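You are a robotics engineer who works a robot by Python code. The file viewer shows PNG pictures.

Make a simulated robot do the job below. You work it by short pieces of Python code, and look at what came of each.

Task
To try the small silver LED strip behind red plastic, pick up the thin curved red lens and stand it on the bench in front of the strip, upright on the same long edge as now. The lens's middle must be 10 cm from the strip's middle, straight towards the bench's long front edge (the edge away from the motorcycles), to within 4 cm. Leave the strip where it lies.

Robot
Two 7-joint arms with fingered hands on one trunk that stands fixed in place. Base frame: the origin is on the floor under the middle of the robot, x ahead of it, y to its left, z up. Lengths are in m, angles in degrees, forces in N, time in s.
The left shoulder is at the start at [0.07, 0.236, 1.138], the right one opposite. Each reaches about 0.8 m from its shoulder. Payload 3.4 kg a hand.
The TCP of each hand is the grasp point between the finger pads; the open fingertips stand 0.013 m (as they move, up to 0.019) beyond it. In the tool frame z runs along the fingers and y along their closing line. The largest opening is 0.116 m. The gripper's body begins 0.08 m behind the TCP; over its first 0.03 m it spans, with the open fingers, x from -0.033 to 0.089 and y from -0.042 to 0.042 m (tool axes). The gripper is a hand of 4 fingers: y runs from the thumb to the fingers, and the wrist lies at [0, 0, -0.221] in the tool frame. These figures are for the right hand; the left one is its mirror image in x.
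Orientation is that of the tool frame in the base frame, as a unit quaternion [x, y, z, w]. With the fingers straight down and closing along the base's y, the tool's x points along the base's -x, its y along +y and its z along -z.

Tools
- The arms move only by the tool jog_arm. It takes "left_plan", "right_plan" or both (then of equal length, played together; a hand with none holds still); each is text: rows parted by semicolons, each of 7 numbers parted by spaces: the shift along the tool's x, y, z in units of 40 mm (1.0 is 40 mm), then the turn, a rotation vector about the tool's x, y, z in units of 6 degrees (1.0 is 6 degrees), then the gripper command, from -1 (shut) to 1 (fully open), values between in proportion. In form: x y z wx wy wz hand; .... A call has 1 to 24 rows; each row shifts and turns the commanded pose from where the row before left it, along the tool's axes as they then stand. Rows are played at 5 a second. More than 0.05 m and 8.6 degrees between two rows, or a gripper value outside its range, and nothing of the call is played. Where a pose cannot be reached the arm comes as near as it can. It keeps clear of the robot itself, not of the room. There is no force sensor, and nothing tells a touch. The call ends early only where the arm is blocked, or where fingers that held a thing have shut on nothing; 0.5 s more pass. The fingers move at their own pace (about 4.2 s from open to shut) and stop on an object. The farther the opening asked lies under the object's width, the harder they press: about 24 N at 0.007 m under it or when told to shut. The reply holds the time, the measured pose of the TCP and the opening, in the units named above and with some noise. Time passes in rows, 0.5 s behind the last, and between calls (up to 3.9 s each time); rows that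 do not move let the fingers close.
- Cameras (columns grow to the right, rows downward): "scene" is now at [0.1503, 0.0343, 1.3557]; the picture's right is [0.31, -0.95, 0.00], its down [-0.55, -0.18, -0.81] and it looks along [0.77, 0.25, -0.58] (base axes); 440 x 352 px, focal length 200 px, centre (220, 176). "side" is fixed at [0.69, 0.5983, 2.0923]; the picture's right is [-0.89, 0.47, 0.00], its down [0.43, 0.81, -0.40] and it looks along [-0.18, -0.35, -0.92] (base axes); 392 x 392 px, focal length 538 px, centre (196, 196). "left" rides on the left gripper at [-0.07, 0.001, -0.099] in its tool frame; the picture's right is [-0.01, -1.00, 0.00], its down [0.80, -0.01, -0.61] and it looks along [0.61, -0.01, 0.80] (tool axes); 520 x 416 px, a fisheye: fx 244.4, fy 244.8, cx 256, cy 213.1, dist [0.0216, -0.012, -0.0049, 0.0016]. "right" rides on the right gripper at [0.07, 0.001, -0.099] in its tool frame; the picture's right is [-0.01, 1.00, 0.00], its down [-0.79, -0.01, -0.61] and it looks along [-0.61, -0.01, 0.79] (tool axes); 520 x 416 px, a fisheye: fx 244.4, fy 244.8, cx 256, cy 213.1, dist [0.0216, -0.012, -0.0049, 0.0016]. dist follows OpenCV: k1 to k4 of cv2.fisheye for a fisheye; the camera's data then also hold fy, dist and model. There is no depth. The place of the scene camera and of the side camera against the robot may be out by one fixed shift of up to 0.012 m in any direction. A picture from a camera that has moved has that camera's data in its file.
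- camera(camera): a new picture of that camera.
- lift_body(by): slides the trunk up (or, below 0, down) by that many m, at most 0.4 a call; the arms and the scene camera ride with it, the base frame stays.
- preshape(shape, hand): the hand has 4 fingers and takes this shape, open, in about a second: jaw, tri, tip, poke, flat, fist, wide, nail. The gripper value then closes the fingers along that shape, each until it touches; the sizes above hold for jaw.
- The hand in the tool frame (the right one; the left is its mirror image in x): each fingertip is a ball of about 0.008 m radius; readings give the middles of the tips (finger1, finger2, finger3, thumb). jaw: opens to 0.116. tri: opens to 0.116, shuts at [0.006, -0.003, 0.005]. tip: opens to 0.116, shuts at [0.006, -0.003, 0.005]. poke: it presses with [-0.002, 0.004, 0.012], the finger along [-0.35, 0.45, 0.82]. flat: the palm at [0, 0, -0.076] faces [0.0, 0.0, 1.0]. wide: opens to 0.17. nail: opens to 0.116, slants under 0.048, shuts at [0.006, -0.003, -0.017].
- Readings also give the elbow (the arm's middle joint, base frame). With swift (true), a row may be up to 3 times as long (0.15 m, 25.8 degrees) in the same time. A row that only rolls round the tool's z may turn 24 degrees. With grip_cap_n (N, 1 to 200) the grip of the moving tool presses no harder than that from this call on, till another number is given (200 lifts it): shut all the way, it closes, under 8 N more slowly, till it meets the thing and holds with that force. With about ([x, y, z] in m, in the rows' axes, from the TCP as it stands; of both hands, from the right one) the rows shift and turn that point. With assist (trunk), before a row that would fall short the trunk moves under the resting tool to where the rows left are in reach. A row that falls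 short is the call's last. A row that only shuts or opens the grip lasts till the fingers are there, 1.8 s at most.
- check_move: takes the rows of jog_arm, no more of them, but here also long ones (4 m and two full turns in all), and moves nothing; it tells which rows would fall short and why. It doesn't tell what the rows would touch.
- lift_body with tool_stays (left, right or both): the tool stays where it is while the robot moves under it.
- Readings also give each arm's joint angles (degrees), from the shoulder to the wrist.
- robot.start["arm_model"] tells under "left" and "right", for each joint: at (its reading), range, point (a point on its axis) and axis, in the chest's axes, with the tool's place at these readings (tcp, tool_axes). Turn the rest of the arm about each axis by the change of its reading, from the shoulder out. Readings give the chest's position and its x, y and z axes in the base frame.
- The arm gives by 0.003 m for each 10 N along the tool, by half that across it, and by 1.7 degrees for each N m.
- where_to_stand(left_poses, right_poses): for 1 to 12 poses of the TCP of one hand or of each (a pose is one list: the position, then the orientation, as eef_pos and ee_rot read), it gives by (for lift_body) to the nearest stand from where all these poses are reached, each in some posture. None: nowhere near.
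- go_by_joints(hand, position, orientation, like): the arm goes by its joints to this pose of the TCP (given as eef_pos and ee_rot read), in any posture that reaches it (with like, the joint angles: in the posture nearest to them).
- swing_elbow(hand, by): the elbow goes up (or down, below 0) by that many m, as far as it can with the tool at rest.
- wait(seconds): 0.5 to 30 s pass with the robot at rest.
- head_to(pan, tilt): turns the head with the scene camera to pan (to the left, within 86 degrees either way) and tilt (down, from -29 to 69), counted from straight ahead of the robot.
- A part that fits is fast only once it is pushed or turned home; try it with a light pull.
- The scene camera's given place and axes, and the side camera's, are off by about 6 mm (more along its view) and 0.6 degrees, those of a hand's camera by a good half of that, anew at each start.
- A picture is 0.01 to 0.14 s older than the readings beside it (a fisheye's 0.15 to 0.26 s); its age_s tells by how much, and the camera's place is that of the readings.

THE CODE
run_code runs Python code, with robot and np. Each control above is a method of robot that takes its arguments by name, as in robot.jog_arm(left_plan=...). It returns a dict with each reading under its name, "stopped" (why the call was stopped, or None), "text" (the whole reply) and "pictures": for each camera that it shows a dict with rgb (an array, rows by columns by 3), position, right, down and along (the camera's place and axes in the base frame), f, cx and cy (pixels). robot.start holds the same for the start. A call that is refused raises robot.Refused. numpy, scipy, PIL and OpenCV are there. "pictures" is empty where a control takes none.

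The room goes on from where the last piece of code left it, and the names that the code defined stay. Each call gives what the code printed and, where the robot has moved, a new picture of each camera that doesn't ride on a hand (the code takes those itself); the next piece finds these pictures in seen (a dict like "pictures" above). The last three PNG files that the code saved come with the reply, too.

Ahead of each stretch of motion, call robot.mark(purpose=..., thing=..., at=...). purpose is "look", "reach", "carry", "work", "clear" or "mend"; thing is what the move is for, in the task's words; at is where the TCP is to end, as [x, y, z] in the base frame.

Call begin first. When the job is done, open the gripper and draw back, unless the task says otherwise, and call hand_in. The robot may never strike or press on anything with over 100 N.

Request:
begin()

```text
The code runs in /workdir/runs/start0.
time: 0.0
left_eef_pos: [0.2925, 0.4247, 1.1704]
left_ee_rot: [0.0, 1.0, 0.0, 0.0]
left_opening: 0.1158
left_shape: jaw
left_fingertips: [[-0.0185, 0.0658, 0.0053], [0.0184, 0.066, 0.0044], [0.0189, -0.0657, 0.0041], [-0.0187, -0.0657, 0.0052]]
left_joint angles: [33.9, 121.6, -3.5, 108.2, -52.3, 110.5, -75.5]
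left_elbow: [0.0146, 0.4688, 1.2731]
right_eef_pos: [0.5696, -0.0061, 1.0993]
right_ee_rot: [-0.001, 1.0, -0.001, 0.0]
right_opening: 0.1159
right_shape: jaw
right_fingertips: [[0.0191, 0.0657, 0.0051], [-0.0191, 0.0662, 0.0048], [-0.0188, -0.066, 0.0055], [0.0193, -0.0662, 0.0057]]
right_joint angles: [108.1, -11.7, -79.9, 22.3, -88.8, 108.7, 125.8]
right_elbow: [0.3175, -0.1522, 1.2234]
trunk travel left (down, up): [-0.644, 0.296]
chest position: [0.002, 0.0026, 1.1378]
chest axes: [[1.0, 0.0004, -0.0022], [-0.0004, 1.0, -0.0017], [0.0022, 0.0017, 1.0]]
head pan, tilt: [18.2, 35.4]
at 0 s; pictures: scene, side
```

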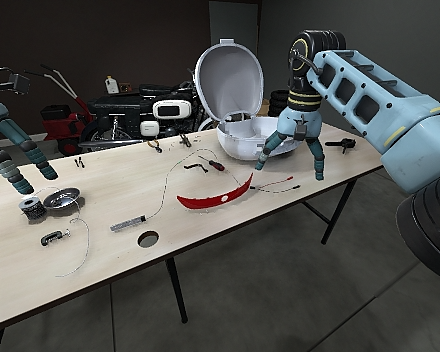

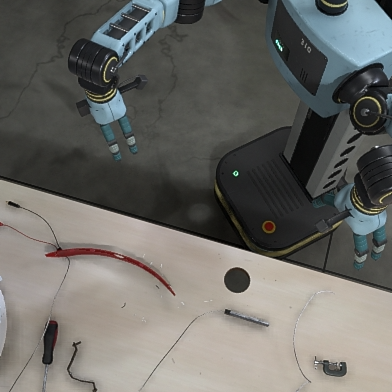

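```python
from PIL import Image
import cv2
print(robot.start.keys())
P={}
for c in ['scene','side','left','right']:
    r=robot.camera(camera=c)
    p=r['pictures'][c];P[c]=p
    print(c,{k:v for k,v in p.items() if k!='rgb'})
def save(p,name,s=3,box=None):
    im=Image.fromarray(np.array(p['rgb']).astype('uint8'))
    if box: im=im.crop(box)
    im=im.resize((im.width*s,im.height*s),Image.BICUBIC); im.save(name)
save(P['scene'],'scene.png',3);save(P['side'],'side.png',3);save(P['right'],'right.png',2)
print(robot.start['arm_model'])
```

```text
dict_keys(['stopped', 'text', 'time', 'left_eef_pos', 'left_ee_rot', 'left_opening', 'left_shape', 'left_fingertips', 'left_joint angles', 'left_elbow', 'right_eef_pos', 'right_ee_rot', 'right_opening', 'right_shape', 'right_fingertips', 'right_joint angles', 'right_elbow', 'trunk travel left (down, up)', 'chest position', 'chest axes', 'head pan, tilt', 'pictures', 'arm_model'])
scene {'position': array([0.1503, 0.0343, 1.3557]), 'right': array([ 3.124e-01, -9.500e-01,  9.000e-04]), 'down': array([-0.5524, -0.1824, -0.8134]), 'along': array([ 0.7728,  0.2536, -0.5817]), 'f': 200.3, 'cx': 220.0, 'cy': 176.0, 'age_s': 0.03}
side {'position': array([0.69  , 0.5983, 2.0923]), 'right': array([-0.8853,  0.465 ,  0.    ]), 'down': array([ 0.427 ,  0.8128, -0.3962]), 'along': array([-0.1843, -0.3508, -0.9182]), 'f': 538.5, 'cx': 196.0, 'cy': 196.0, 'age_s': 0.014}
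left {'position': array([0.3617, 0.4266, 1.2704]), 'right': array([ 1.07e-02, -1.00e+00,  1.00e-04]), 'down': array([-0.7943, -0.0084,  0.6075]), 'along': array([-0.6074, -0.0066, -0.7944]), 'f': 244.4, 'cx': 256.0, 'cy': 213.1, 'fy': 244.8, 'dist': array([ 0.0216, -0.012 , -0.0049,  0.0016]), 'model': 'fisheye', 'age_s': 0.226}
right {'position': array([ 0.5003, -0.006 ,  1.1999]), 'right': array([ 0.0087,  1.    , -0.0016]), 'down': array([ 0.7959, -0.0058,  0.6054]), 'along': array([ 0.6053, -0.0065, -0.7959]), 'f': 244.4, 'cx': 256.0, 'cy': 213.1, 'fy': 244.8, 'dist': array([ 0.0216, -0.012 , -0.0049,  0.0016]), 'model': 'fisheye', 'age_s': 0.171}
{'left': {'at': [33.85, 121.61, -3.54, 108.18, -52.31, 110.49, -75.47], 'range': [[-66.0, 170.0], [-23.0, 147.0], [-147.0, 147.0], [2.0, 144.0], [-164.0, 164.0], [-115.0, 115.0], [-172.0, 172.0]], 'point': [[0.0675, 0.1673, 0.0005], [0.0675, 0.2342, 0.0006], [0.0434, 0.304, 0.0364], [0.0119, 0.4678, 0.1347], [0.0995, 0.4683, 0.1854], [0.2864, 0.4197, 0.2582], [0.2866, 0.4199, 0.2032]], 'axis': [[0.0, -1.0, -0.0017], [0.8292, -0.0009, 0.5589], [0.293, -0.8509, -0.4361], [0.4239, 0.5245, -0.7384], [-0.9056, 0.2356, -0.3526], [0.2505, 0.9681, 0.0034], [-0.0035, -0.0026, 1.0]], 'slides': [False, False, False, False, False, False, False], 'tcp': [0.2872, 0.4203, 0.0367], 'tool_axes': [[-1.0, -0.0004, -0.0035], [-0.0004, 1.0, 0.0026], [0.0035, 0.0026, -1.0]]}, 'right': {'at': [108.11, -11.72, -79.92, 22.33, -88.83, 108.67, 125.78], 'range': [[-66.0, 170.0], [-23.0, 147.0], [-147.0, 147.0], [2.0, 144.0], [-164.0, 164.0], [-115.0, 115.0], [-172.0, 172.0]], 'point': [[0.0675, -0.1711, 0.0], [0.0675, -0.238, -0.0002], [0.1438, -0.2214, 0.025], [0.3148, -0.155, 0.0868], [0.4059, -0.1246, 0.1188], [0.5643, -0.0103, 0.1856], [0.5644, -0.0102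, 0.1306]], 'axis': [[0.0, -1.0, -0.0017], [0.313, 0.0016, -0.9498], [0.93, 0.2026, 0.3068], [-0.2744, -0.173, 0.9459], [0.7672, 0.5536, 0.3238], [-0.5852, 0.8109, 0.0001], [0.0032, 0.0024, -1.0]], 'slides': [False, False, False, False, False, False, False], 'tcp': [0.565, -0.0098, -0.0358], 'tool_axes': [[-1.0, -0.0007, -0.0032], [-0.0007, 1.0, 0.0024], [0.0032, 0.0024, -1.0]]}}
at 0 s; pictures: scene.png, side.png, right.png
```

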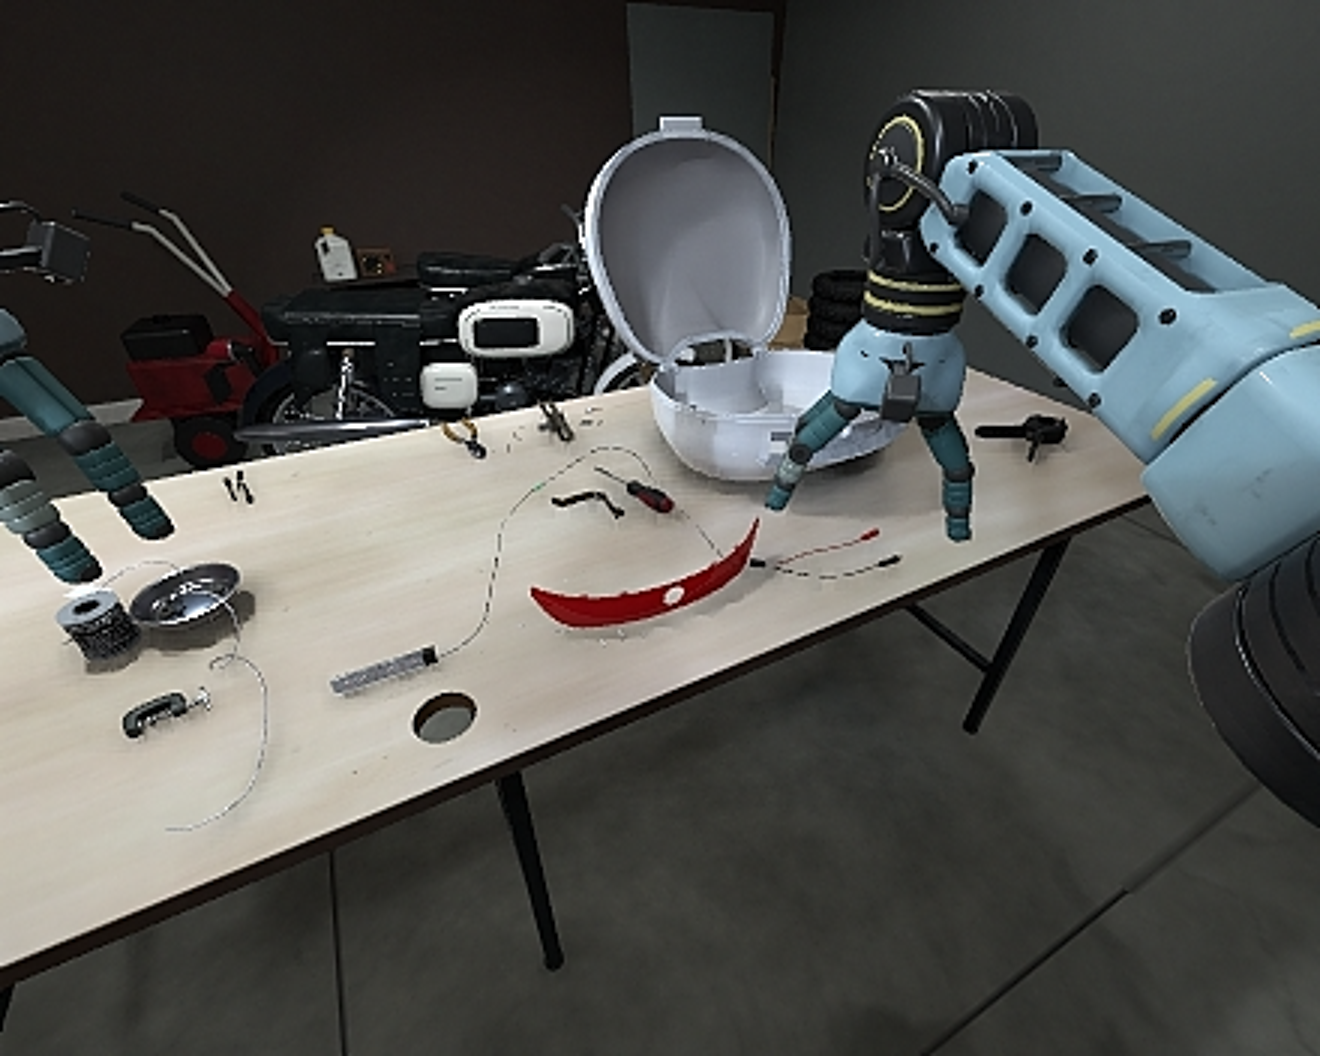

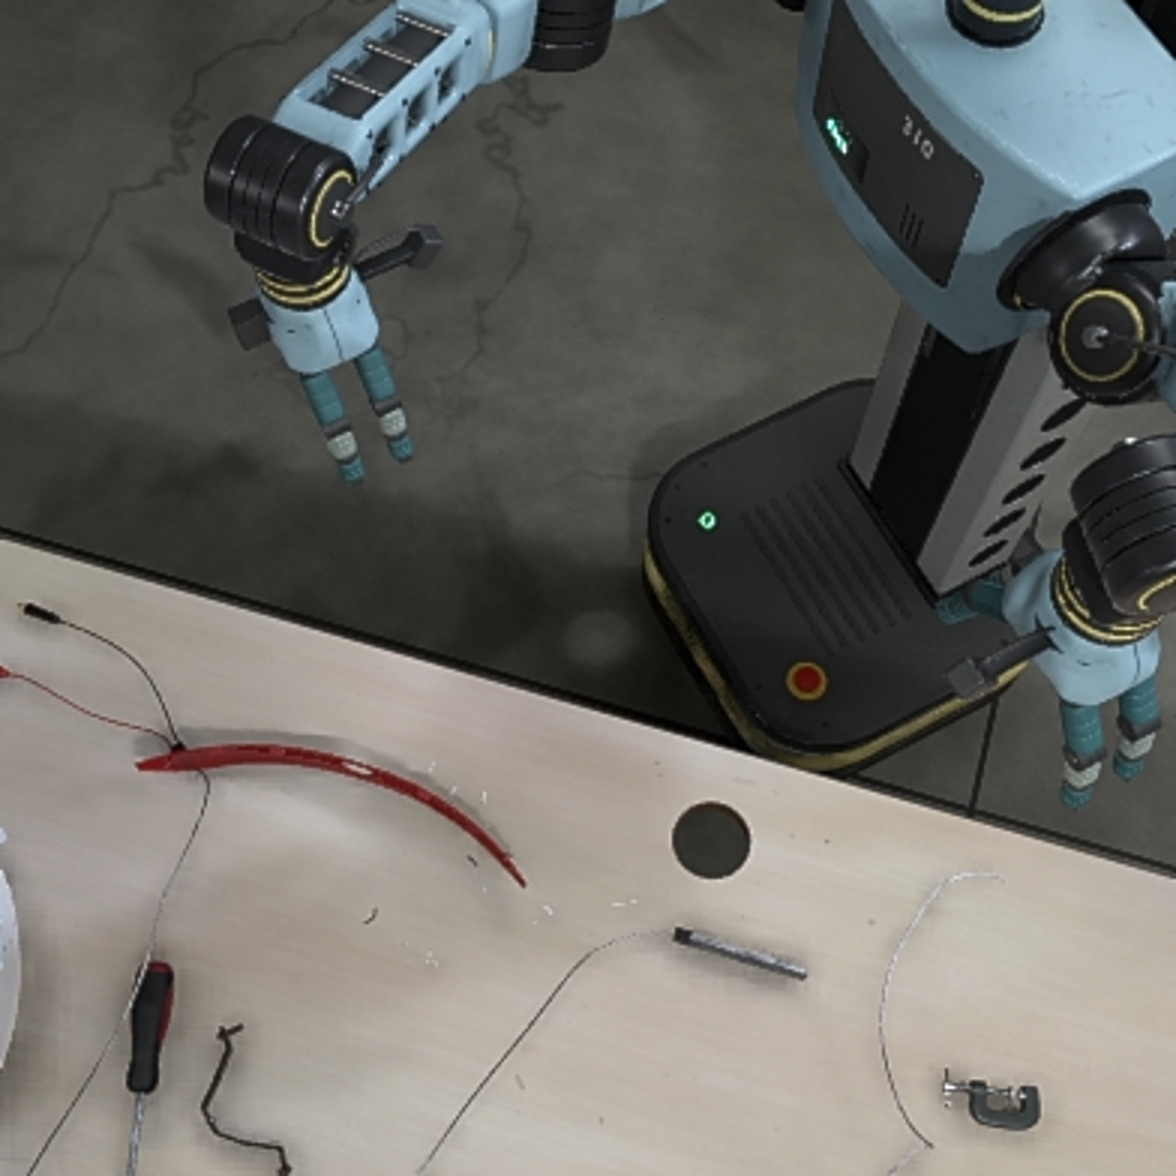

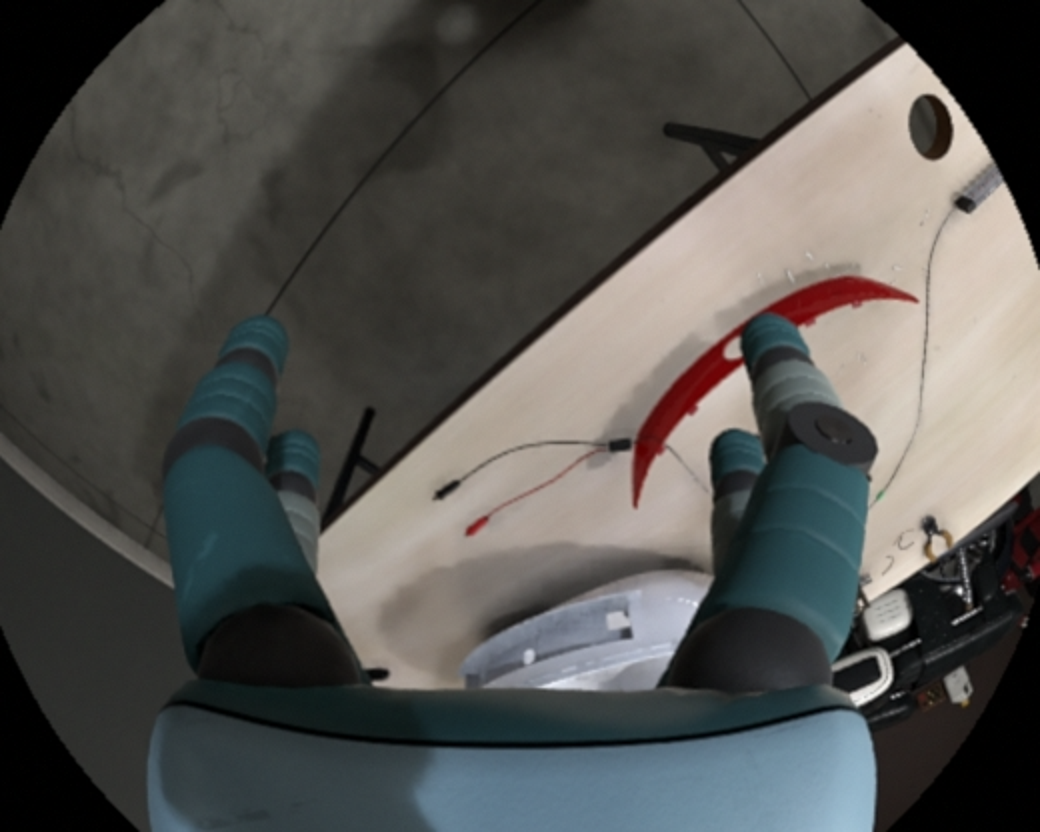

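```python
save(P['scene'],'scene.png',8,(100,150,270,260));save(P['side'],'side.png',5,(30,210,290,340));save(P['left'],'left.png',2)
```

```text
at 0 s; pictures: scene.png, side.png, left.png
```

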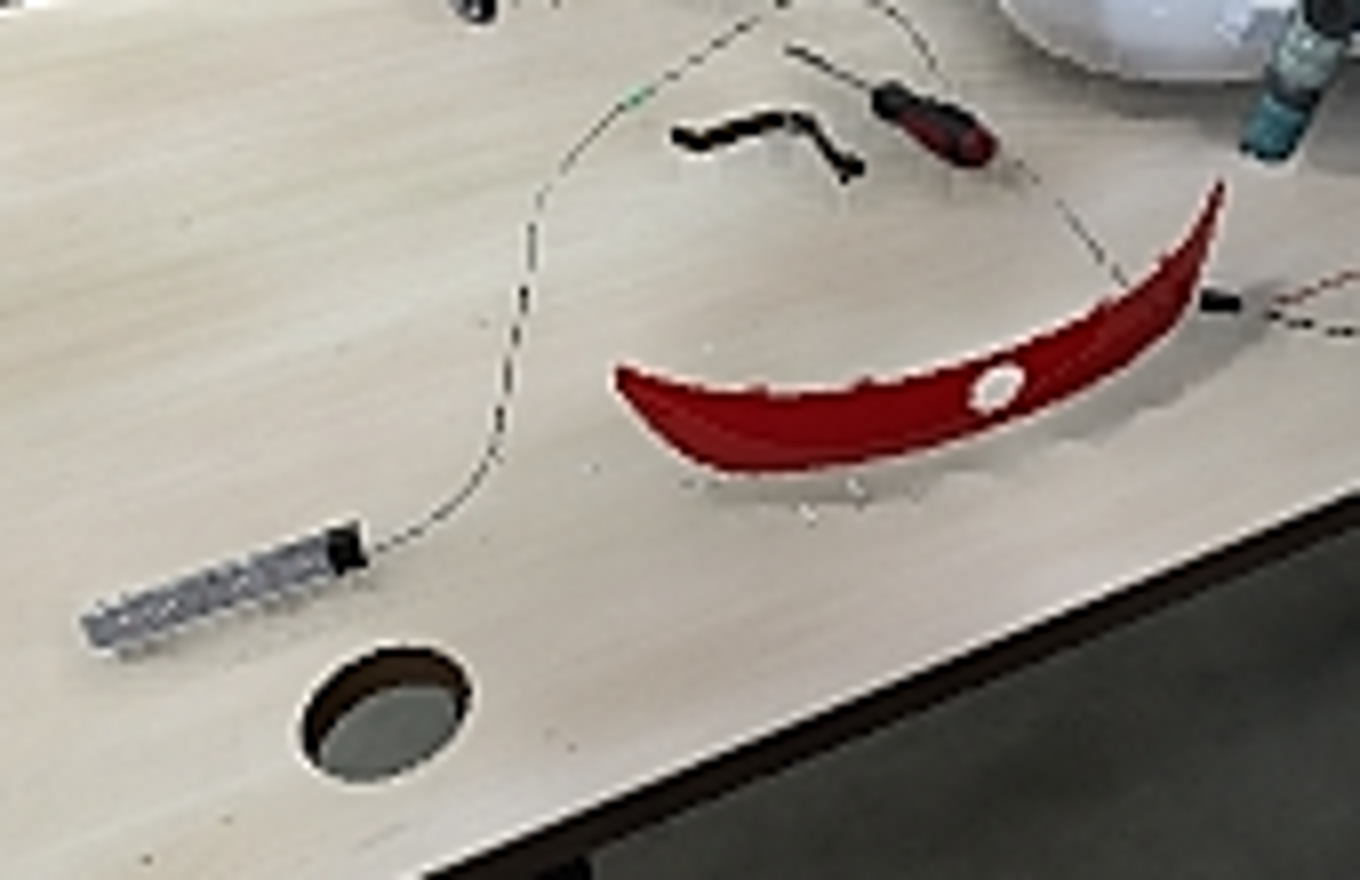

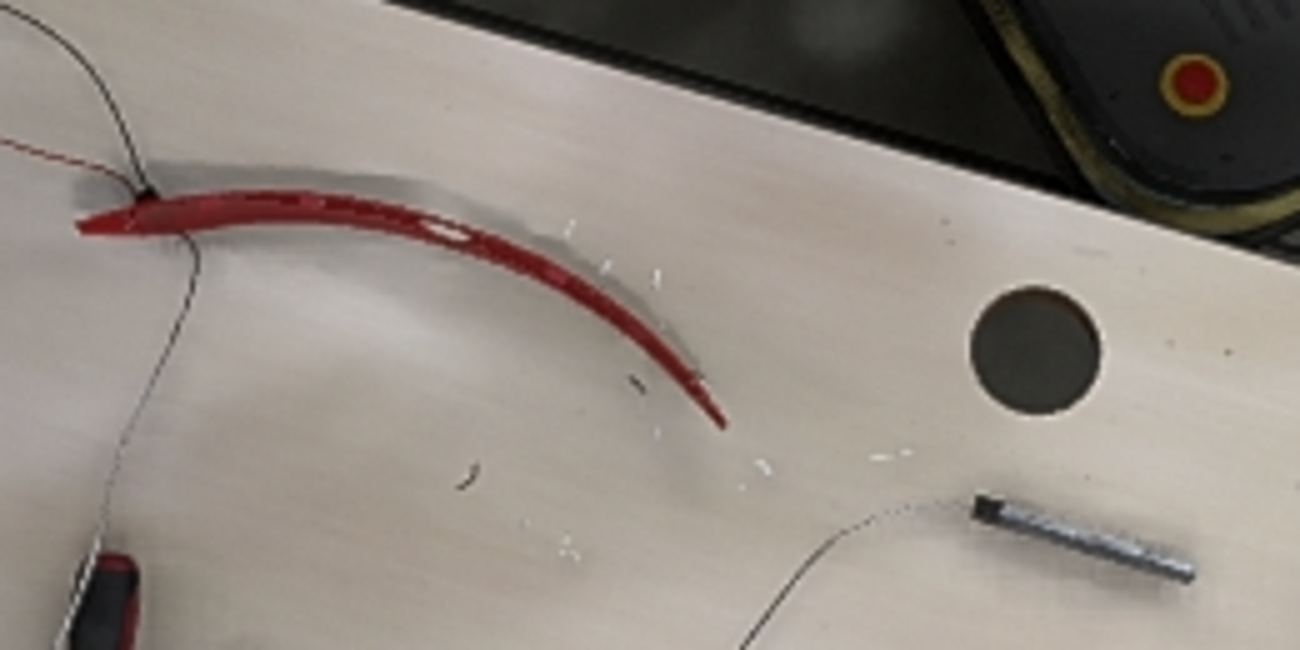

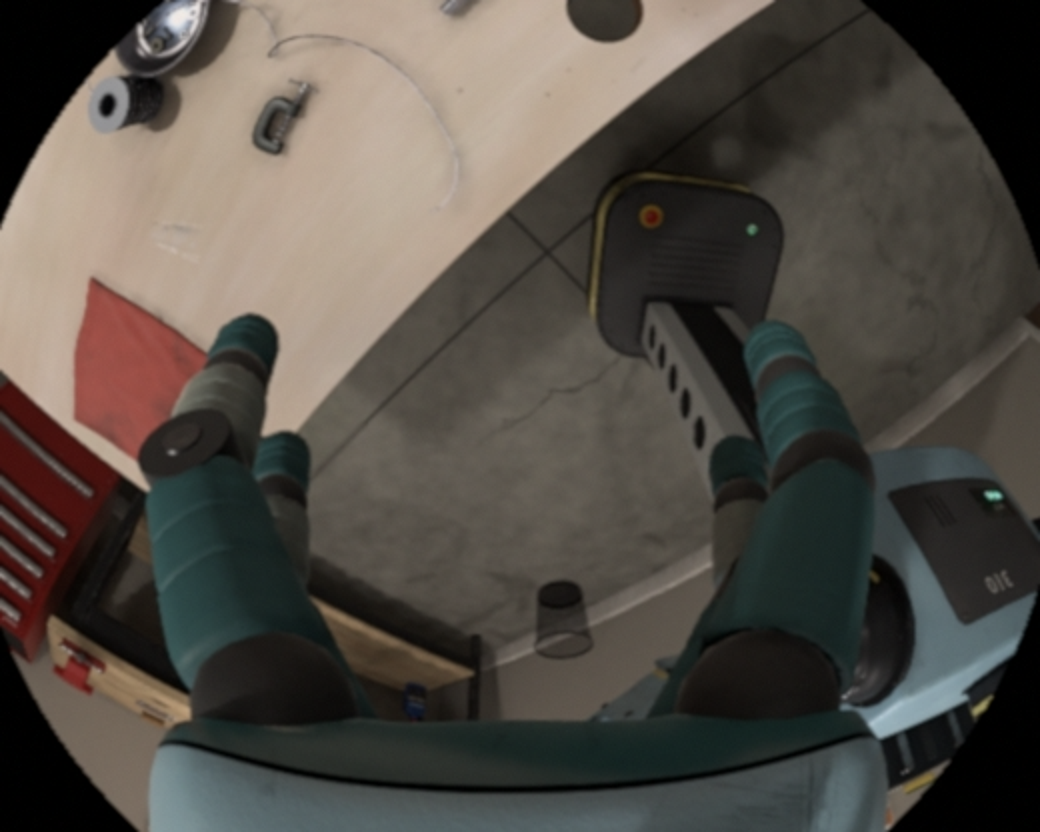

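```python
np.set_printoptions(precision=4,suppress=True)
def ray(p,u,v):
    x=(u-p['cx'])/p['f']; y=(v-p['cy'])/p.get('fy',p['f'])
    if p.get('model')=='fisheye':
        td=np.hypot(x,y); t=td; k=p['dist']
        for _ in range(20):
            t-= (t*(1+k[0]*t**2+k[1]*t**4+k[2]*t**6+k[3]*t**8)-td)/(1+3*k[0]*t**2+5*k[1]*t**4+7*k[2]*t**6+9*k[3]*t**8)
        d=np.array([np.sin(t)*x/td,np.sin(t)*y/td,np.cos(t)])
    else: d=np.array([x,y,1.])
    d=d[0]*np.array(p['right'])+d[1]*np.array(p['down'])+d[2]*np.array(p['along'])
    return np.array(p['position']),d/np.linalg.norm(d)
def proj(p,X):
    X=np.atleast_2d(X)-p['position']
    c=np.stack([X@p['right'],X@p['down'],X@p['along']],1)
    if p.get('model')=='fisheye':
        r=np.hypot(c[:,0],c[:,1]); t=np.arctan2(r,c[:,2]);k=p['dist']
        td=t*(1+k[0]*t**2+k[1]*t**4+k[2]*t**6+k[3]*t**8)
        return np.stack([p['cx']+p['f']*td*c[:,0]/r,p['cy']+p['fy']*td*c[:,1]/r],1)
    return np.stack([p['cx']+p['f']*c[:,0]/c[:,2],p['cy']+p['f']*c[:,1]/c[:,2]],1)
def tri(obs):
    A=np.zeros((3,3));b=np.zeros(3);rs=[]
    for p,u,v in obs:
        o,d=ray(p,u,v);M=np.eye(3)-np.outer(d,d);A+=M;b+=M@o;rs.append((o,M))
    X=np.linalg.solve(A,b)
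    return X,np.array([np.linalg.norm(M@(X-o)) for o,M in rs])
def onz(p,u,v,z):
    o,d=ray(p,u,v);return o+d*(z-o[2])/d[2]
S=lambda a,b:(P['scene'],100+a/8,150+b/8)
D=lambda a,b:(P['side'],30+a/5,210+b/5)
Rr=lambda a,b:(P['right'],a/2,b/2)
L=lambda a,b:(P['left'],a/2,b/2)
S3=lambda a,b:(P['scene'],a/3,b/3)
D3=lambda a,b:(P['side'],a/3,b/3)
F={'hole':[S(387,713),D(1036,350),Rr(931,126)],
'stripblack':[S(346,547),D(986,508),Rr(965,204)],
'stripend':[S(90,634),D(1193,574),L(446,12)],
'tipL':[S(617,372),D(724,428),Rr(918,300)],
'tipR':[S(1221,182),D(78,227),Rr(636,508)],
'lenshole':[S(997,388),D(445,231),Rr(735,348)],
'blackplug':[S3(888,561),D3(42,613),Rr(448,490)],
'conn':[S(1220,301),D(148,195),Rr(620,445)],
'clamp':[S3(155,708),D3(1005,1120),L(262,122)],
'wireend':[S3(166,829),D3(1003,879),L(438,207)],
}
for k,o in F.items(): print(k,tri(o),tri(o[:2]),tri(o[1:]))
```

```text
hole (array([0.4516, 0.3597, 0.8385]), array([0.0048, 0.0027, 0.0026])) (array([0.451 , 0.3602, 0.8422]), array([0.0033, 0.0033])) (array([0.4524, 0.357 , 0.8375]), array([0.0002, 0.0002]))
stripblack (array([0.5106, 0.4162, 0.8504]), array([0.0055, 0.0031, 0.003 ])) (array([0.5096, 0.4166, 0.8544]), array([0.0038, 0.0038])) (array([0.5117, 0.4132, 0.8493]), array([0., 0.]))
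stripend (array([0.4406, 0.4827, 0.8539]), array([0.0056, 0.0032, 0.0048])) (array([0.4404, 0.4858, 0.8527]), array([0.0037, 0.0037])) (array([0.4426, 0.481 , 0.8437]), array([0.002, 0.002]))
tipL (array([0.6037, 0.3358, 0.8922]), array([0.0038, 0.0025, 0.0017])) (array([0.603 , 0.3363, 0.8943]), array([0.003, 0.003])) (array([0.6044, 0.3336, 0.892 ]), array([0.0003, 0.0003]))
tipR (array([0.8282, 0.1115, 0.8935]), array([0.0057, 0.0011, 0.0054])) (array([0.8258, 0.1146, 0.8962]), array([0.0025, 0.0025])) (array([0.8289, 0.1083, 0.8922]), array([0.0025, 0.0025]))
lenshole (array([0.6777, 0.1828, 0.8609]), array([0.0065, 0.002 , 0.005 ])) (array([0.6756, 0.1855, 0.8658]), array([0.0034, 0.0034])) (array([0.6782, 0.1792, 0.8584]), array([0.0011, 0.0011]))
blackplug (array([ 0.8531, -0.0687,  0.8449]), array([0.0076, 0.0015, 0.0066])) (array([ 0.8524, -0.0643,  0.8478]), array([0.004, 0.004])) (array([ 0.8553, -0.0746,  0.8401]), array([0.0017, 0.0017]))
conn (array([0.7946, 0.0979, 0.8457]), array([0.0087, 0.0056, 0.004 ])) (array([0.7935, 0.1005, 0.8494]), array([0.0068, 0.0068])) (array([0.7957, 0.0931, 0.8443]), array([0.0018, 0.0018]))
clamp (array([0.3651, 0.6433, 0.8487]), array([0.0042, 0.0024, 0.0018])) (array([0.3643, 0.6437, 0.8489]), array([0.0033, 0.0033])) (array([0.3669, 0.6422, 0.8485]), array([0.0003, 0.0003]))
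wireend (array([0.2736, 0.4918, 0.8687]), array([0.0079, 0.0027, 0.0072])) (array([0.2717, 0.4953, 0.8685]), array([0.0046, 0.0046])) (array([0.2714, 0.4903, 0.8478]), array([0.0026, 0.0026]))
at 0 s; pictures: none, as the robot has not moved
```

```python
zb=0.839
E=[onz(*D3(0,540),zb),onz(*D(385,3),zb),onz(*D(1300,268),zb),onz(*D3(1176,879),zb)]
E2=[onz(*S3(0,966),zb),onz(*S(425,876),zb),onz(*S(1360,489),zb),onz(*S3(1140,495),zb)]
E3=[onz(*Rr(325,535),zb),onz(*Rr(600,296),zb),onz(*Rr(906,45),zb)]
E4=[onz(*L(300,428),zb),onz(*L(510,211),zb),onz(*L(775,0),zb)]
for e in (E,E2,E3,E4):
    e=np.array(e);print(e); d=e[-1]-e[0];print(np.degrees(np.arctan2(d[1],d[0])))
def ortho(p,z,x0=0.2,x1=0.95,y0=-0.1,y1=0.65,res=0.00075):
    xs=np.arange(x0,x1,res);ys=np.arange(y1,y0,-res)
    X,Y=np.meshgrid(xs,ys);uv=proj(p,np.stack([X.ravel(),Y.ravel(),np.full(X.size,z)],1))-0.5
    im=cv2.remap(np.array(p['rgb']).astype('uint8'),uv[:,0].reshape(X.shape).astype('float32'),uv[:,1].reshape(X.shape).astype('float32'),cv2.INTER_CUBIC)
    for x in np.arange(np.ceil(x0*10)/10,x1,0.1):
        c=int((x-x0)/res);cv2.line(im,(c,0),(c,im.shape[0]),(0,120,255),1);cv2.putText(im,'x%.1f'%x,(c+2,12),0,0.45,(0,255,255))
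    for y in np.arange(np.ceil(y0*10)/10,y1,0.1):
        c=int((y1-y)/res);cv2.line(im,(0,c),(im.shape[1],c),(0,120,255),1);cv2.putText(im,'y%.1f'%y,(2,c-2),0,0.45,(0,255,255))
    return im
Image.fromarray(ortho(P['side'],zb)).save('o1.png')
Image.fromarray(ortho(P['scene'],zb)).save('o2.png')
save(P['right'],'right.png',6,(290,110,480,270))
```

```text
[[ 0.8632 -0.1542  0.839 ]
 [ 0.6544  0.0511  0.839 ]
 [ 0.3207  0.3813  0.839 ]
 [ 0.1459  0.5538  0.839 ]]
135.3750631887585
[[ 0.1622  0.5459  0.839 ]
 [ 0.3961  0.3118  0.839 ]
 [ 0.6883  0.0232  0.839 ]
 [ 1.1645 -0.4428  0.839 ]]
-44.610695521488076
[[ 0.9379 -0.2362  0.839 ]
 [ 0.6458  0.0619  0.839 ]
 [ 0.3879  0.3152  0.839 ]]
134.9281913499086
[[0.0265 0.6742 0.839 ]
 [0.2675 0.4273 0.839 ]
 [0.4927 0.2028 0.839 ]]
-45.31718813043397
at 0 s; pictures: o1.png, o2.png, right.png
```

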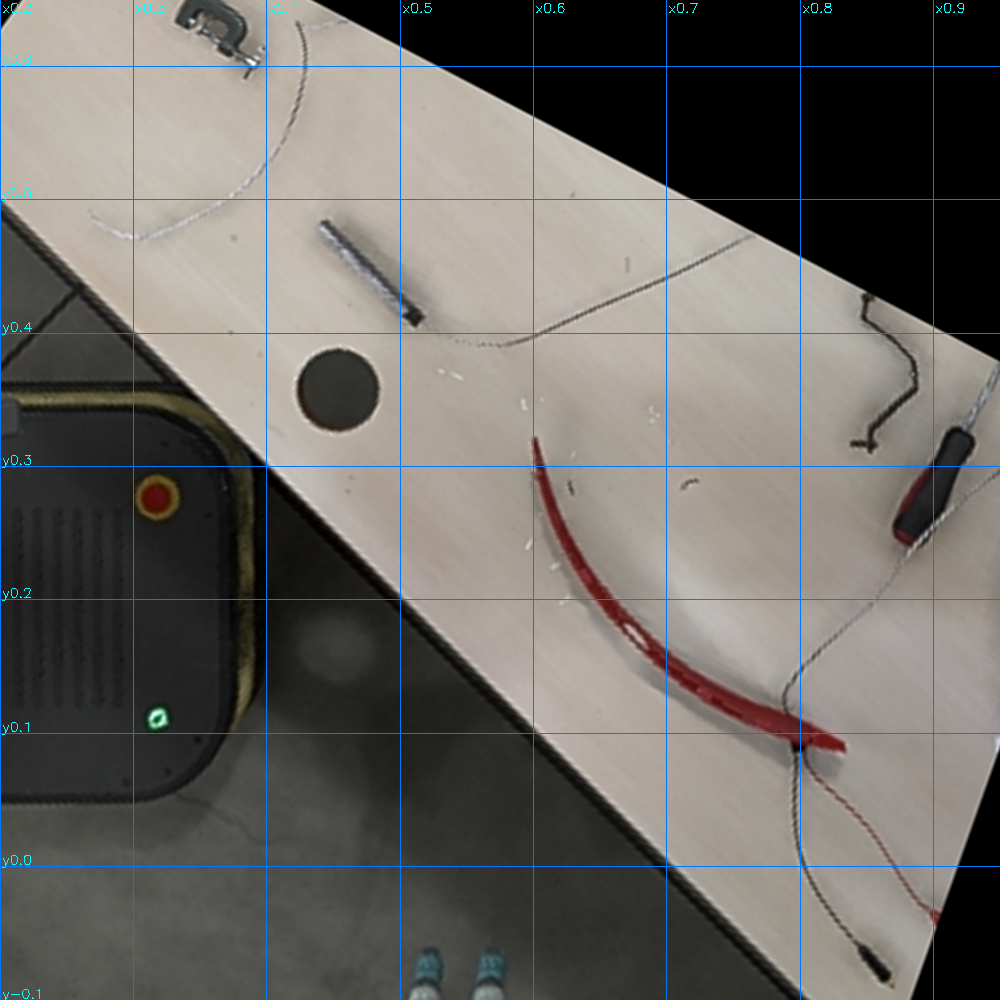

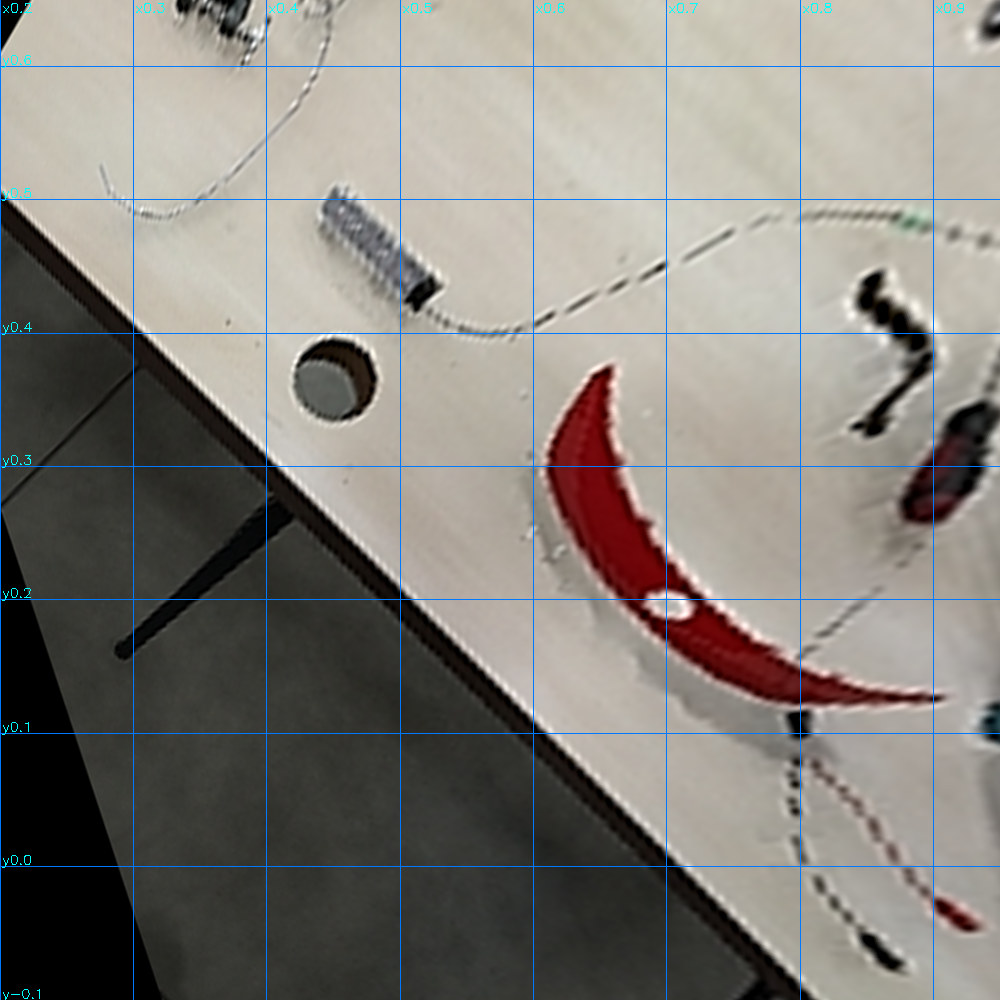

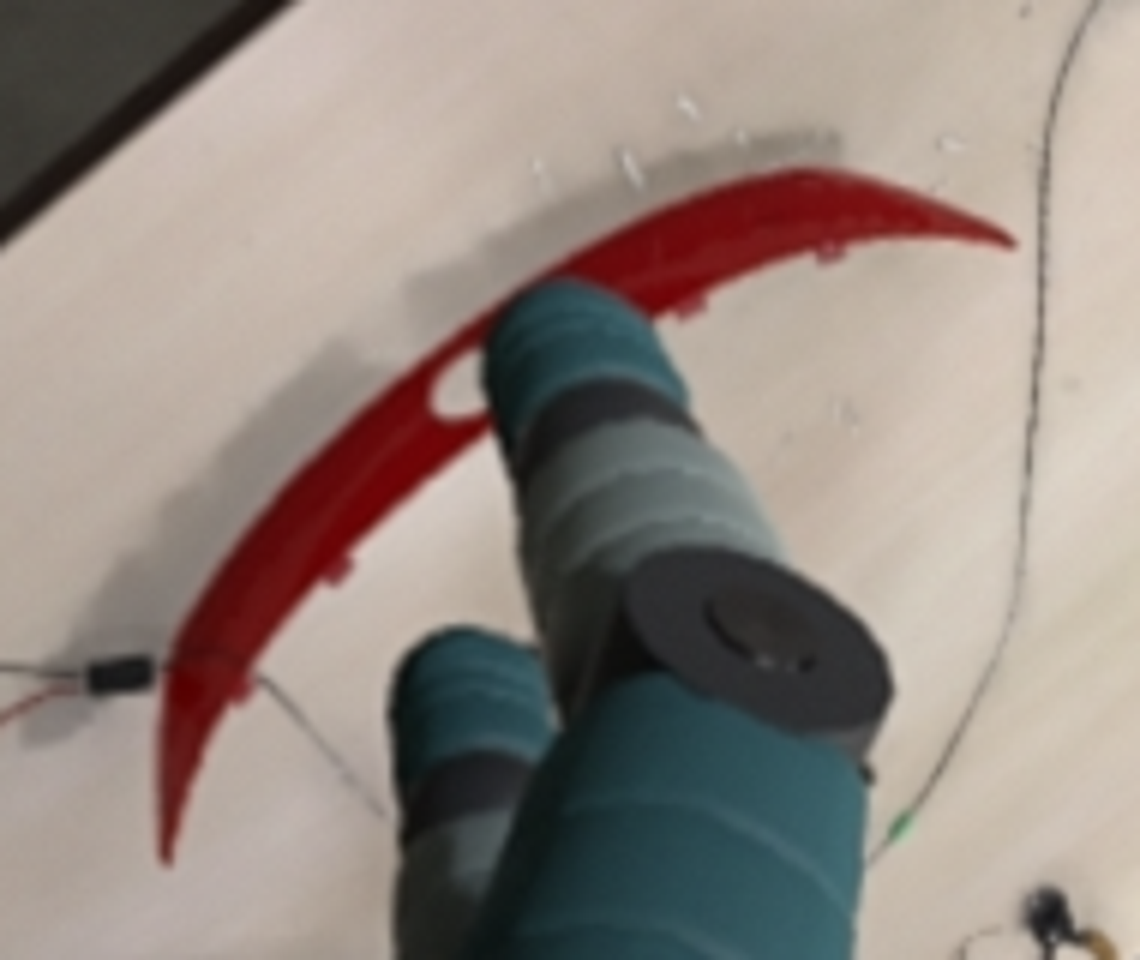

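```python
from scipy.spatial.transform import Rotation as Ro, Slerp
N=np.array([1,1,0])/2**.5;U=np.array([-1,1,0])/2**.5;Z=np.array([0,0,1.])
B=np.stack([N,U,Z],1)
nuz=lambda X:np.array(X)@B
xyz=lambda a:B@np.array(a)
def Rtool(tilt,lean=0,yaw=0):
    R0=Ro.from_matrix(np.stack([U,N,-Z],1))
    return Ro.from_rotvec(Z*np.radians(yaw))*Ro.from_rotvec(U*np.radians(lean))*Ro.from_rotvec(-N*np.radians(tilt))*R0
print(nuz(Rtool(20).as_matrix().T))
def rows(p0,R0,poses,grips):
    out=[]
    for (p,R),g in zip(poses,grips):
        d=R0.inv().apply(p-p0)/0.04; w=np.degrees((R0.inv()*R).as_rotvec())/6
        out.append(' '.join('%.4f'%v for v in [*d,*w,g]));p0,R0=p,R
    return '; '.join(out)
st=robot.start
p0=np.array(st['left_eef_pos']);R0=Ro.from_quat(st['left_ee_rot'])
for tilt in (0,10,15,20,25):
    R=Rtool(tilt);g=xyz([0.607,-0.35,0.865]);pl=xyz([0.538,-0.04,0.865]);pre=g-R.apply([0,0,0.08])
    print(tilt,robot.check_move(left_plan=rows(p0,R0,[(pre,R),(g,R),(g+Z*0.05,R),(pl+Z*0.05,R),(pl,R),(pl-R.apply([0,0,0.15]),R)],[0]*6))['text'])
```

```text
[[ 0.      0.9397 -0.342 ]
 [ 1.      0.      0.    ]
 [ 0.     -0.342  -0.9397]]
0 left hand would fall short: row 1, 2, 3, 4 (row 1: joint 1, 2 at its end (1 is at the shoulder); short by 0.129 m and 11.0 degrees; another posture of the arm reaches the last pose; with assist the robot looks for a place from which the rows are in reach)
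left fingertips at the last pose, as now bent (base frame): [[0.467, 0.384, 1.012], [0.441, 0.411, 1.012], [0.347, 0.317, 1.012], [0.374, 0.29, 1.012]]
10 left hand would fall short: row 1, 2, 3, 4 (row 1: joint 1, 2 at its end (1 is at the shoulder); short by 0.082 m and 8.0 degrees; another posture of the arm reaches the last pose; with assist the robot looks for a place from which the rows are in reach)
left fingertips at the last pose, as now bent (base frame): [[0.449, 0.402, 1.013], [0.423, 0.428, 1.006], [0.33, 0.335, 1.006], [0.356, 0.308, 1.013]]
15 left hand would fall short: row 1, 2, 3, 4 (row 1: joint 1, 2 at its end (1 is at the shoulder); short by 0.057 m and 6.0 degrees; another posture of the arm reaches the last pose; with assist the robot looks for a place from which the rows are in reach)
left fingertips at the last pose, as now bent (base frame): [[0.441, 0.411, 1.012], [0.415, 0.437, 1.002], [0.321, 0.343, 1.002], [0.347, 0.317, 1.012]]
20 left hand would fall short: row 1, 2, 3, 4 (row 1: joint 1, 2 at its end (1 is at the shoulder); short by 0.032 m and 3.0 degrees; another posture of the arm reaches the last pose; with assist the robot looks for a place from which the rows are in reach)
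left fingertips at the last pose, as now bent (base frame): [[0.432, 0.42, 1.01], [0.406, 0.445, 0.997], [0.313, 0.352, 0.997], [0.338, 0.326, 1.01]]
25 left hand would fall short: row 1, 2, 3 (row 1: joint 1, 2 at its end (1 is at the shoulder); short by 0.009 m and 1.0 degrees; another posture of the arm reaches the last pose; with assist the robot looks for a place from which the rows are in reach)
left fingertips at the last pose, as now bent (base frame): [[0.423, 0.428, 1.006], [0.398, 0.453, 0.99], [0.305, 0.359, 0.99], [0.33, 0.335, 1.006]]
at 0 s; pictures: scene, side
```

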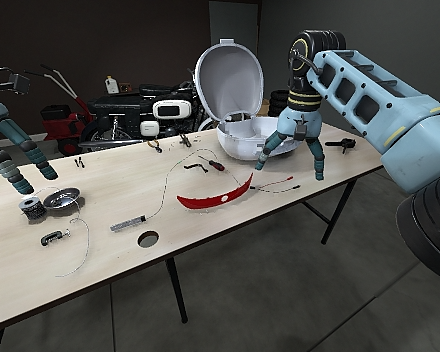

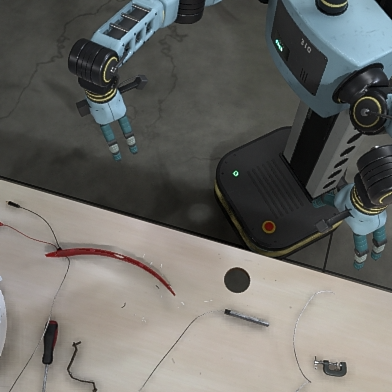

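```python
def avg(c,n=6):
    ps=[robot.camera(camera=c)['pictures'][c] for _ in range(n)]
    p=dict(ps[-1]);p['rgb']=np.mean([np.array(q['rgb'],float) for q in ps],0);return p
for c in P: P[c]=avg(c)
save(P['scene'],'scene.png',8,(30,190,170,290));save(P['side'],'side.png',8,(215,260,355,392));save(P['left'],'left.png',6,(120,0,330,120))
```

```text
at 0 s; pictures: scene.png, side.png, left.png
```

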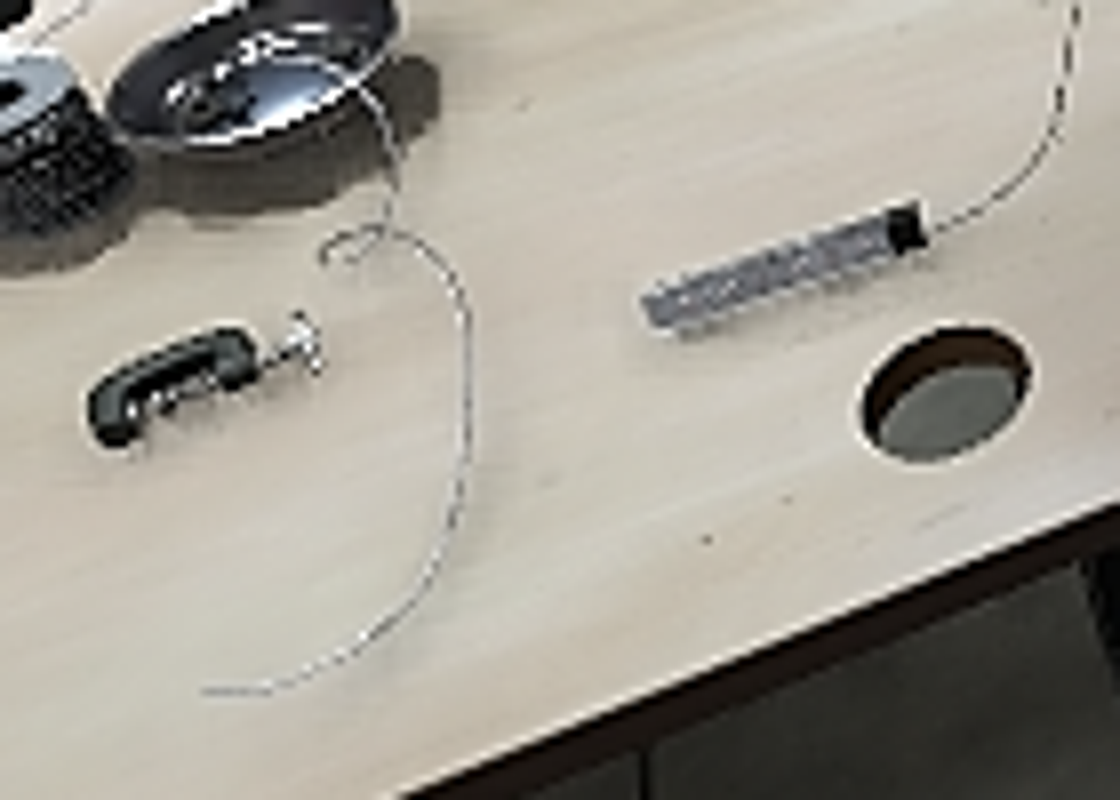

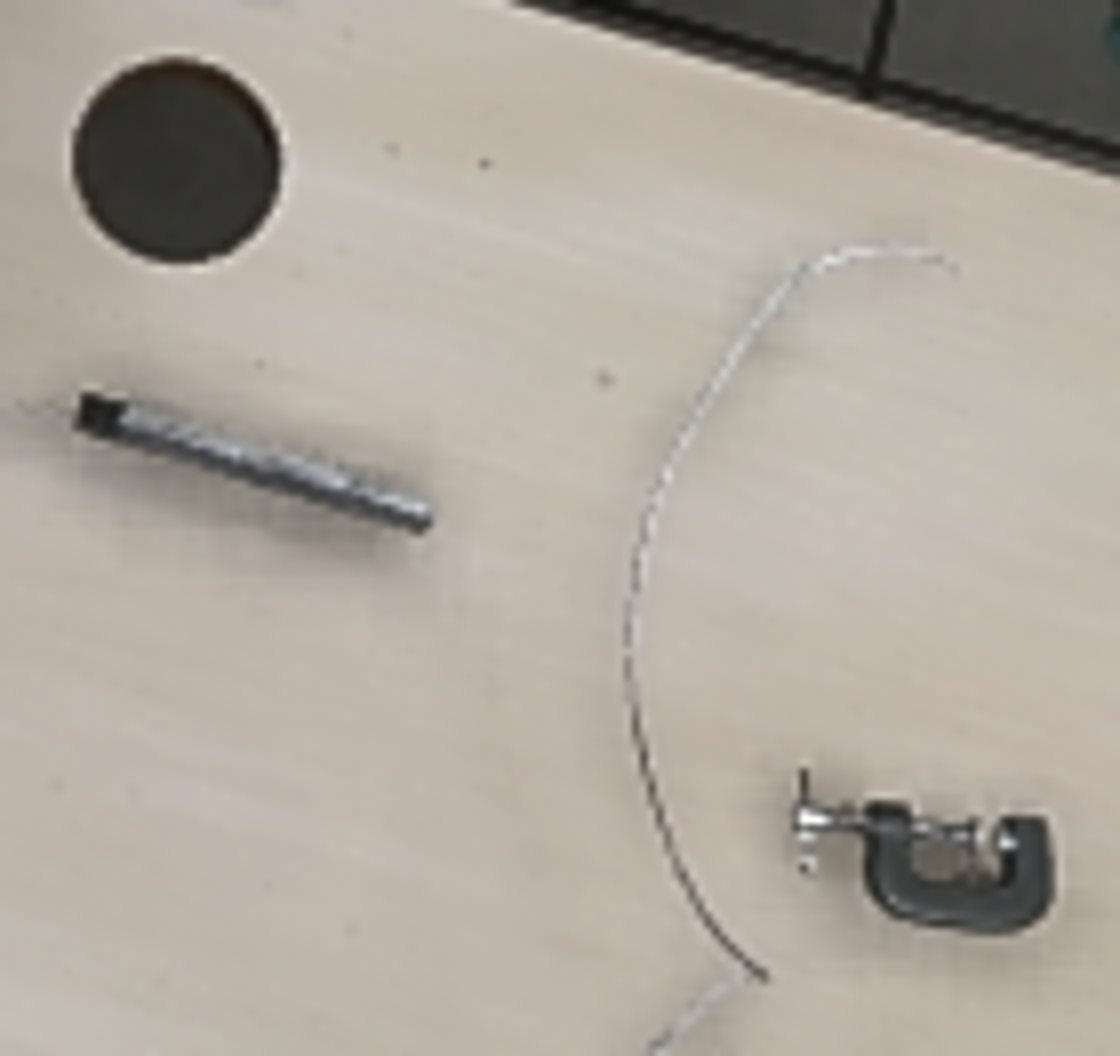

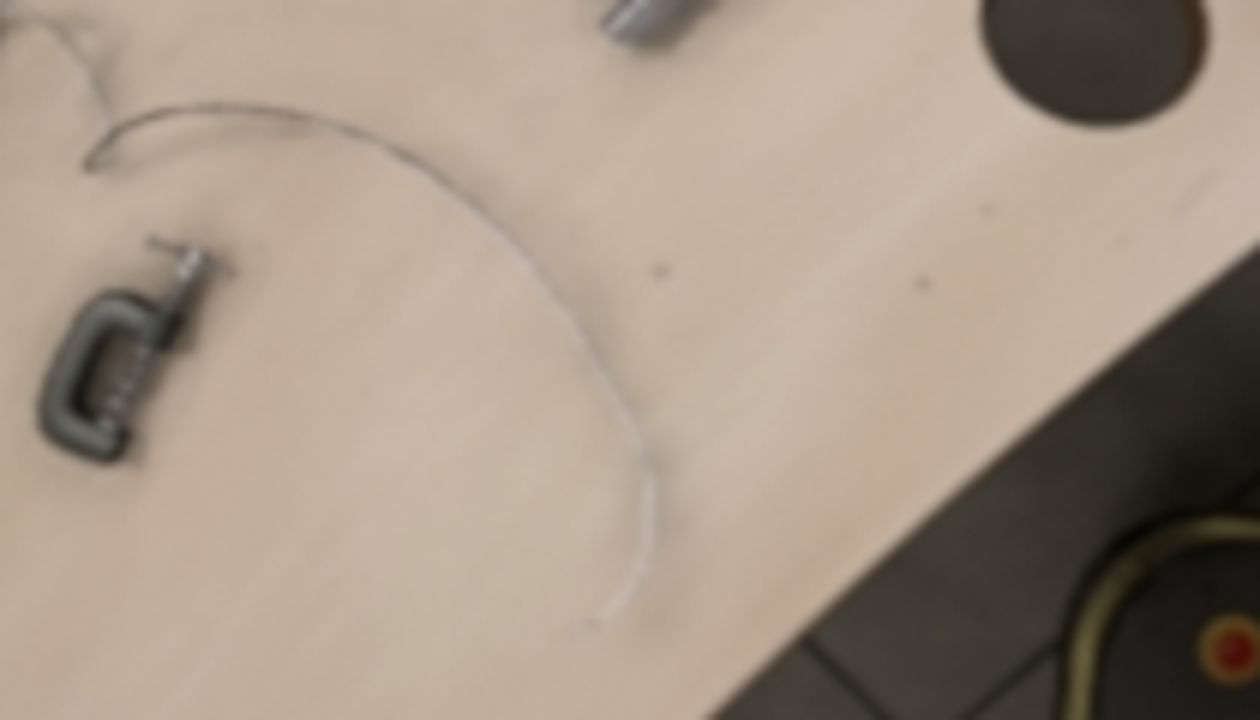

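```python
from scipy.optimize import least_squares
M=st['arm_model']['left'];cp=np.array(st['chest position']);CA=np.array(st['chest axes']).T
def fk(q,full=False):
    R=np.eye(3);t=np.zeros(3);pts=[]
    for i in range(7):
        a=np.array(M['axis'][i]);a/=np.linalg.norm(a);p=np.array(M['point'][i])
        pts.append(cp+CA@(R@p+t))
        Ri=Ro.from_rotvec(a*np.radians(q[i]-M['at'][i])).as_matrix()
        t=t+R@(p-Ri@p);R=R@Ri
    pos=cp+CA@(R@np.array(M['tcp'])+t);Rt=Ro.from_matrix(CA@R@np.array(M['tool_axes']).T)
    return (pos,Rt,np.array(pts)) if full else (pos,Rt)
lo,hi=np.array(M['range']).T
def ik(p,R,q0,ez=None):
    def f(q):
        a,b,pts=fk(q,True)
        r=[*(a-p)*100,*((b*R.inv()).as_rotvec()*30),*((q-q0)*0.0005)]
        if ez is not None:r.append((pts[3][2]-ez)*3)
        return r
    s=least_squares(f,np.clip(q0,lo+1,hi-1),bounds=(lo,hi));a,b,pts=fk(s.x,True)
    return s.x,np.linalg.norm(a-p),pts[3]
for tilt in (10,15,20,25):
    R=Rtool(tilt);g=xyz([0.607,-0.35,0.865]);pl=xyz([0.538,-0.04,0.865]);pre=g-R.apply([0,0,0.09])
    print(tilt, robot.where_to_stand(left_poses=[[*map(float,x),*map(float,R.as_quat())] for x in (pre,g,g+Z*0.05,pl)])['text'])
    q=np.array([80,30,-60,60,60,80,0.])
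    for x in (pre,g,g+Z*0.05,pl):
        q,e,el=ik(x,R,q,1.12);print('  ',q.round(0),round(e,4),el)
```

```text
10 by: None
   [  84.   13.  -58.   32. -115.   92. -119.] 0.0 [0.3418 0.2735 1.1267]
   [  82.    3.  -63.   11. -111.   79. -128.] 0.0023 [0.3429 0.2235 1.112 ]
   [  86.    3.  -58.   12. -115.   84. -128.] 0.0006 [0.3442 0.225  1.1347]
   [  79.   25.  -15.    2. -151.  100. -161.] 0.1501 [0.322  0.344  1.1184]
15 by: None
   [  84.   24.  -70.   48. -100.   86. -113.] 0.0 [0.33   0.3233 1.1227]
   [  87.   15.  -99.   33.  -75.   69. -120.] 0.0 [0.3399 0.2824 1.1181]
   [  85.   17.  -78.   36.  -95.   79. -118.] 0.0 [0.3389 0.2892 1.1212]
   [  95.   91. -106.  119.  -91.   66. -108.] 0.0 [0.0922 0.5109 1.1319]
20 by: None
   [ 84.  32. -74.  58.  86. -79.  70.] 0.0 [0.316  0.3574 1.1204]
   [ 87.  22. -99.  43. 105. -63.  63.] 0.0 [0.3325 0.3149 1.1189]
   [ 85.  24. -83.  46.  91. -73.  66.] 0.0 [0.3307 0.3211 1.1207]
   [ 110.   95. -121.  120.   90.  -62.   69.] 0.0 [0.0738 0.5115 1.1237]
25 by: 0.0
   [ 84.  38. -78.  66.  90. -72.  71.] 0.0 [0.3006 0.3848 1.1203]
   [  87.   28. -100.   51.  106.  -56.   64.] 0.0 [0.3244 0.3383 1.1192]
   [ 86.  29. -86.  53.  95. -66.  67.] 0.0 [0.3216 0.3451 1.1205]
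   [ 104.   99. -116.  121.   92.  -57.   64.] 0.0 [0.0577 0.5111 1.1219]
at 0 s; pictures: scene, side
```

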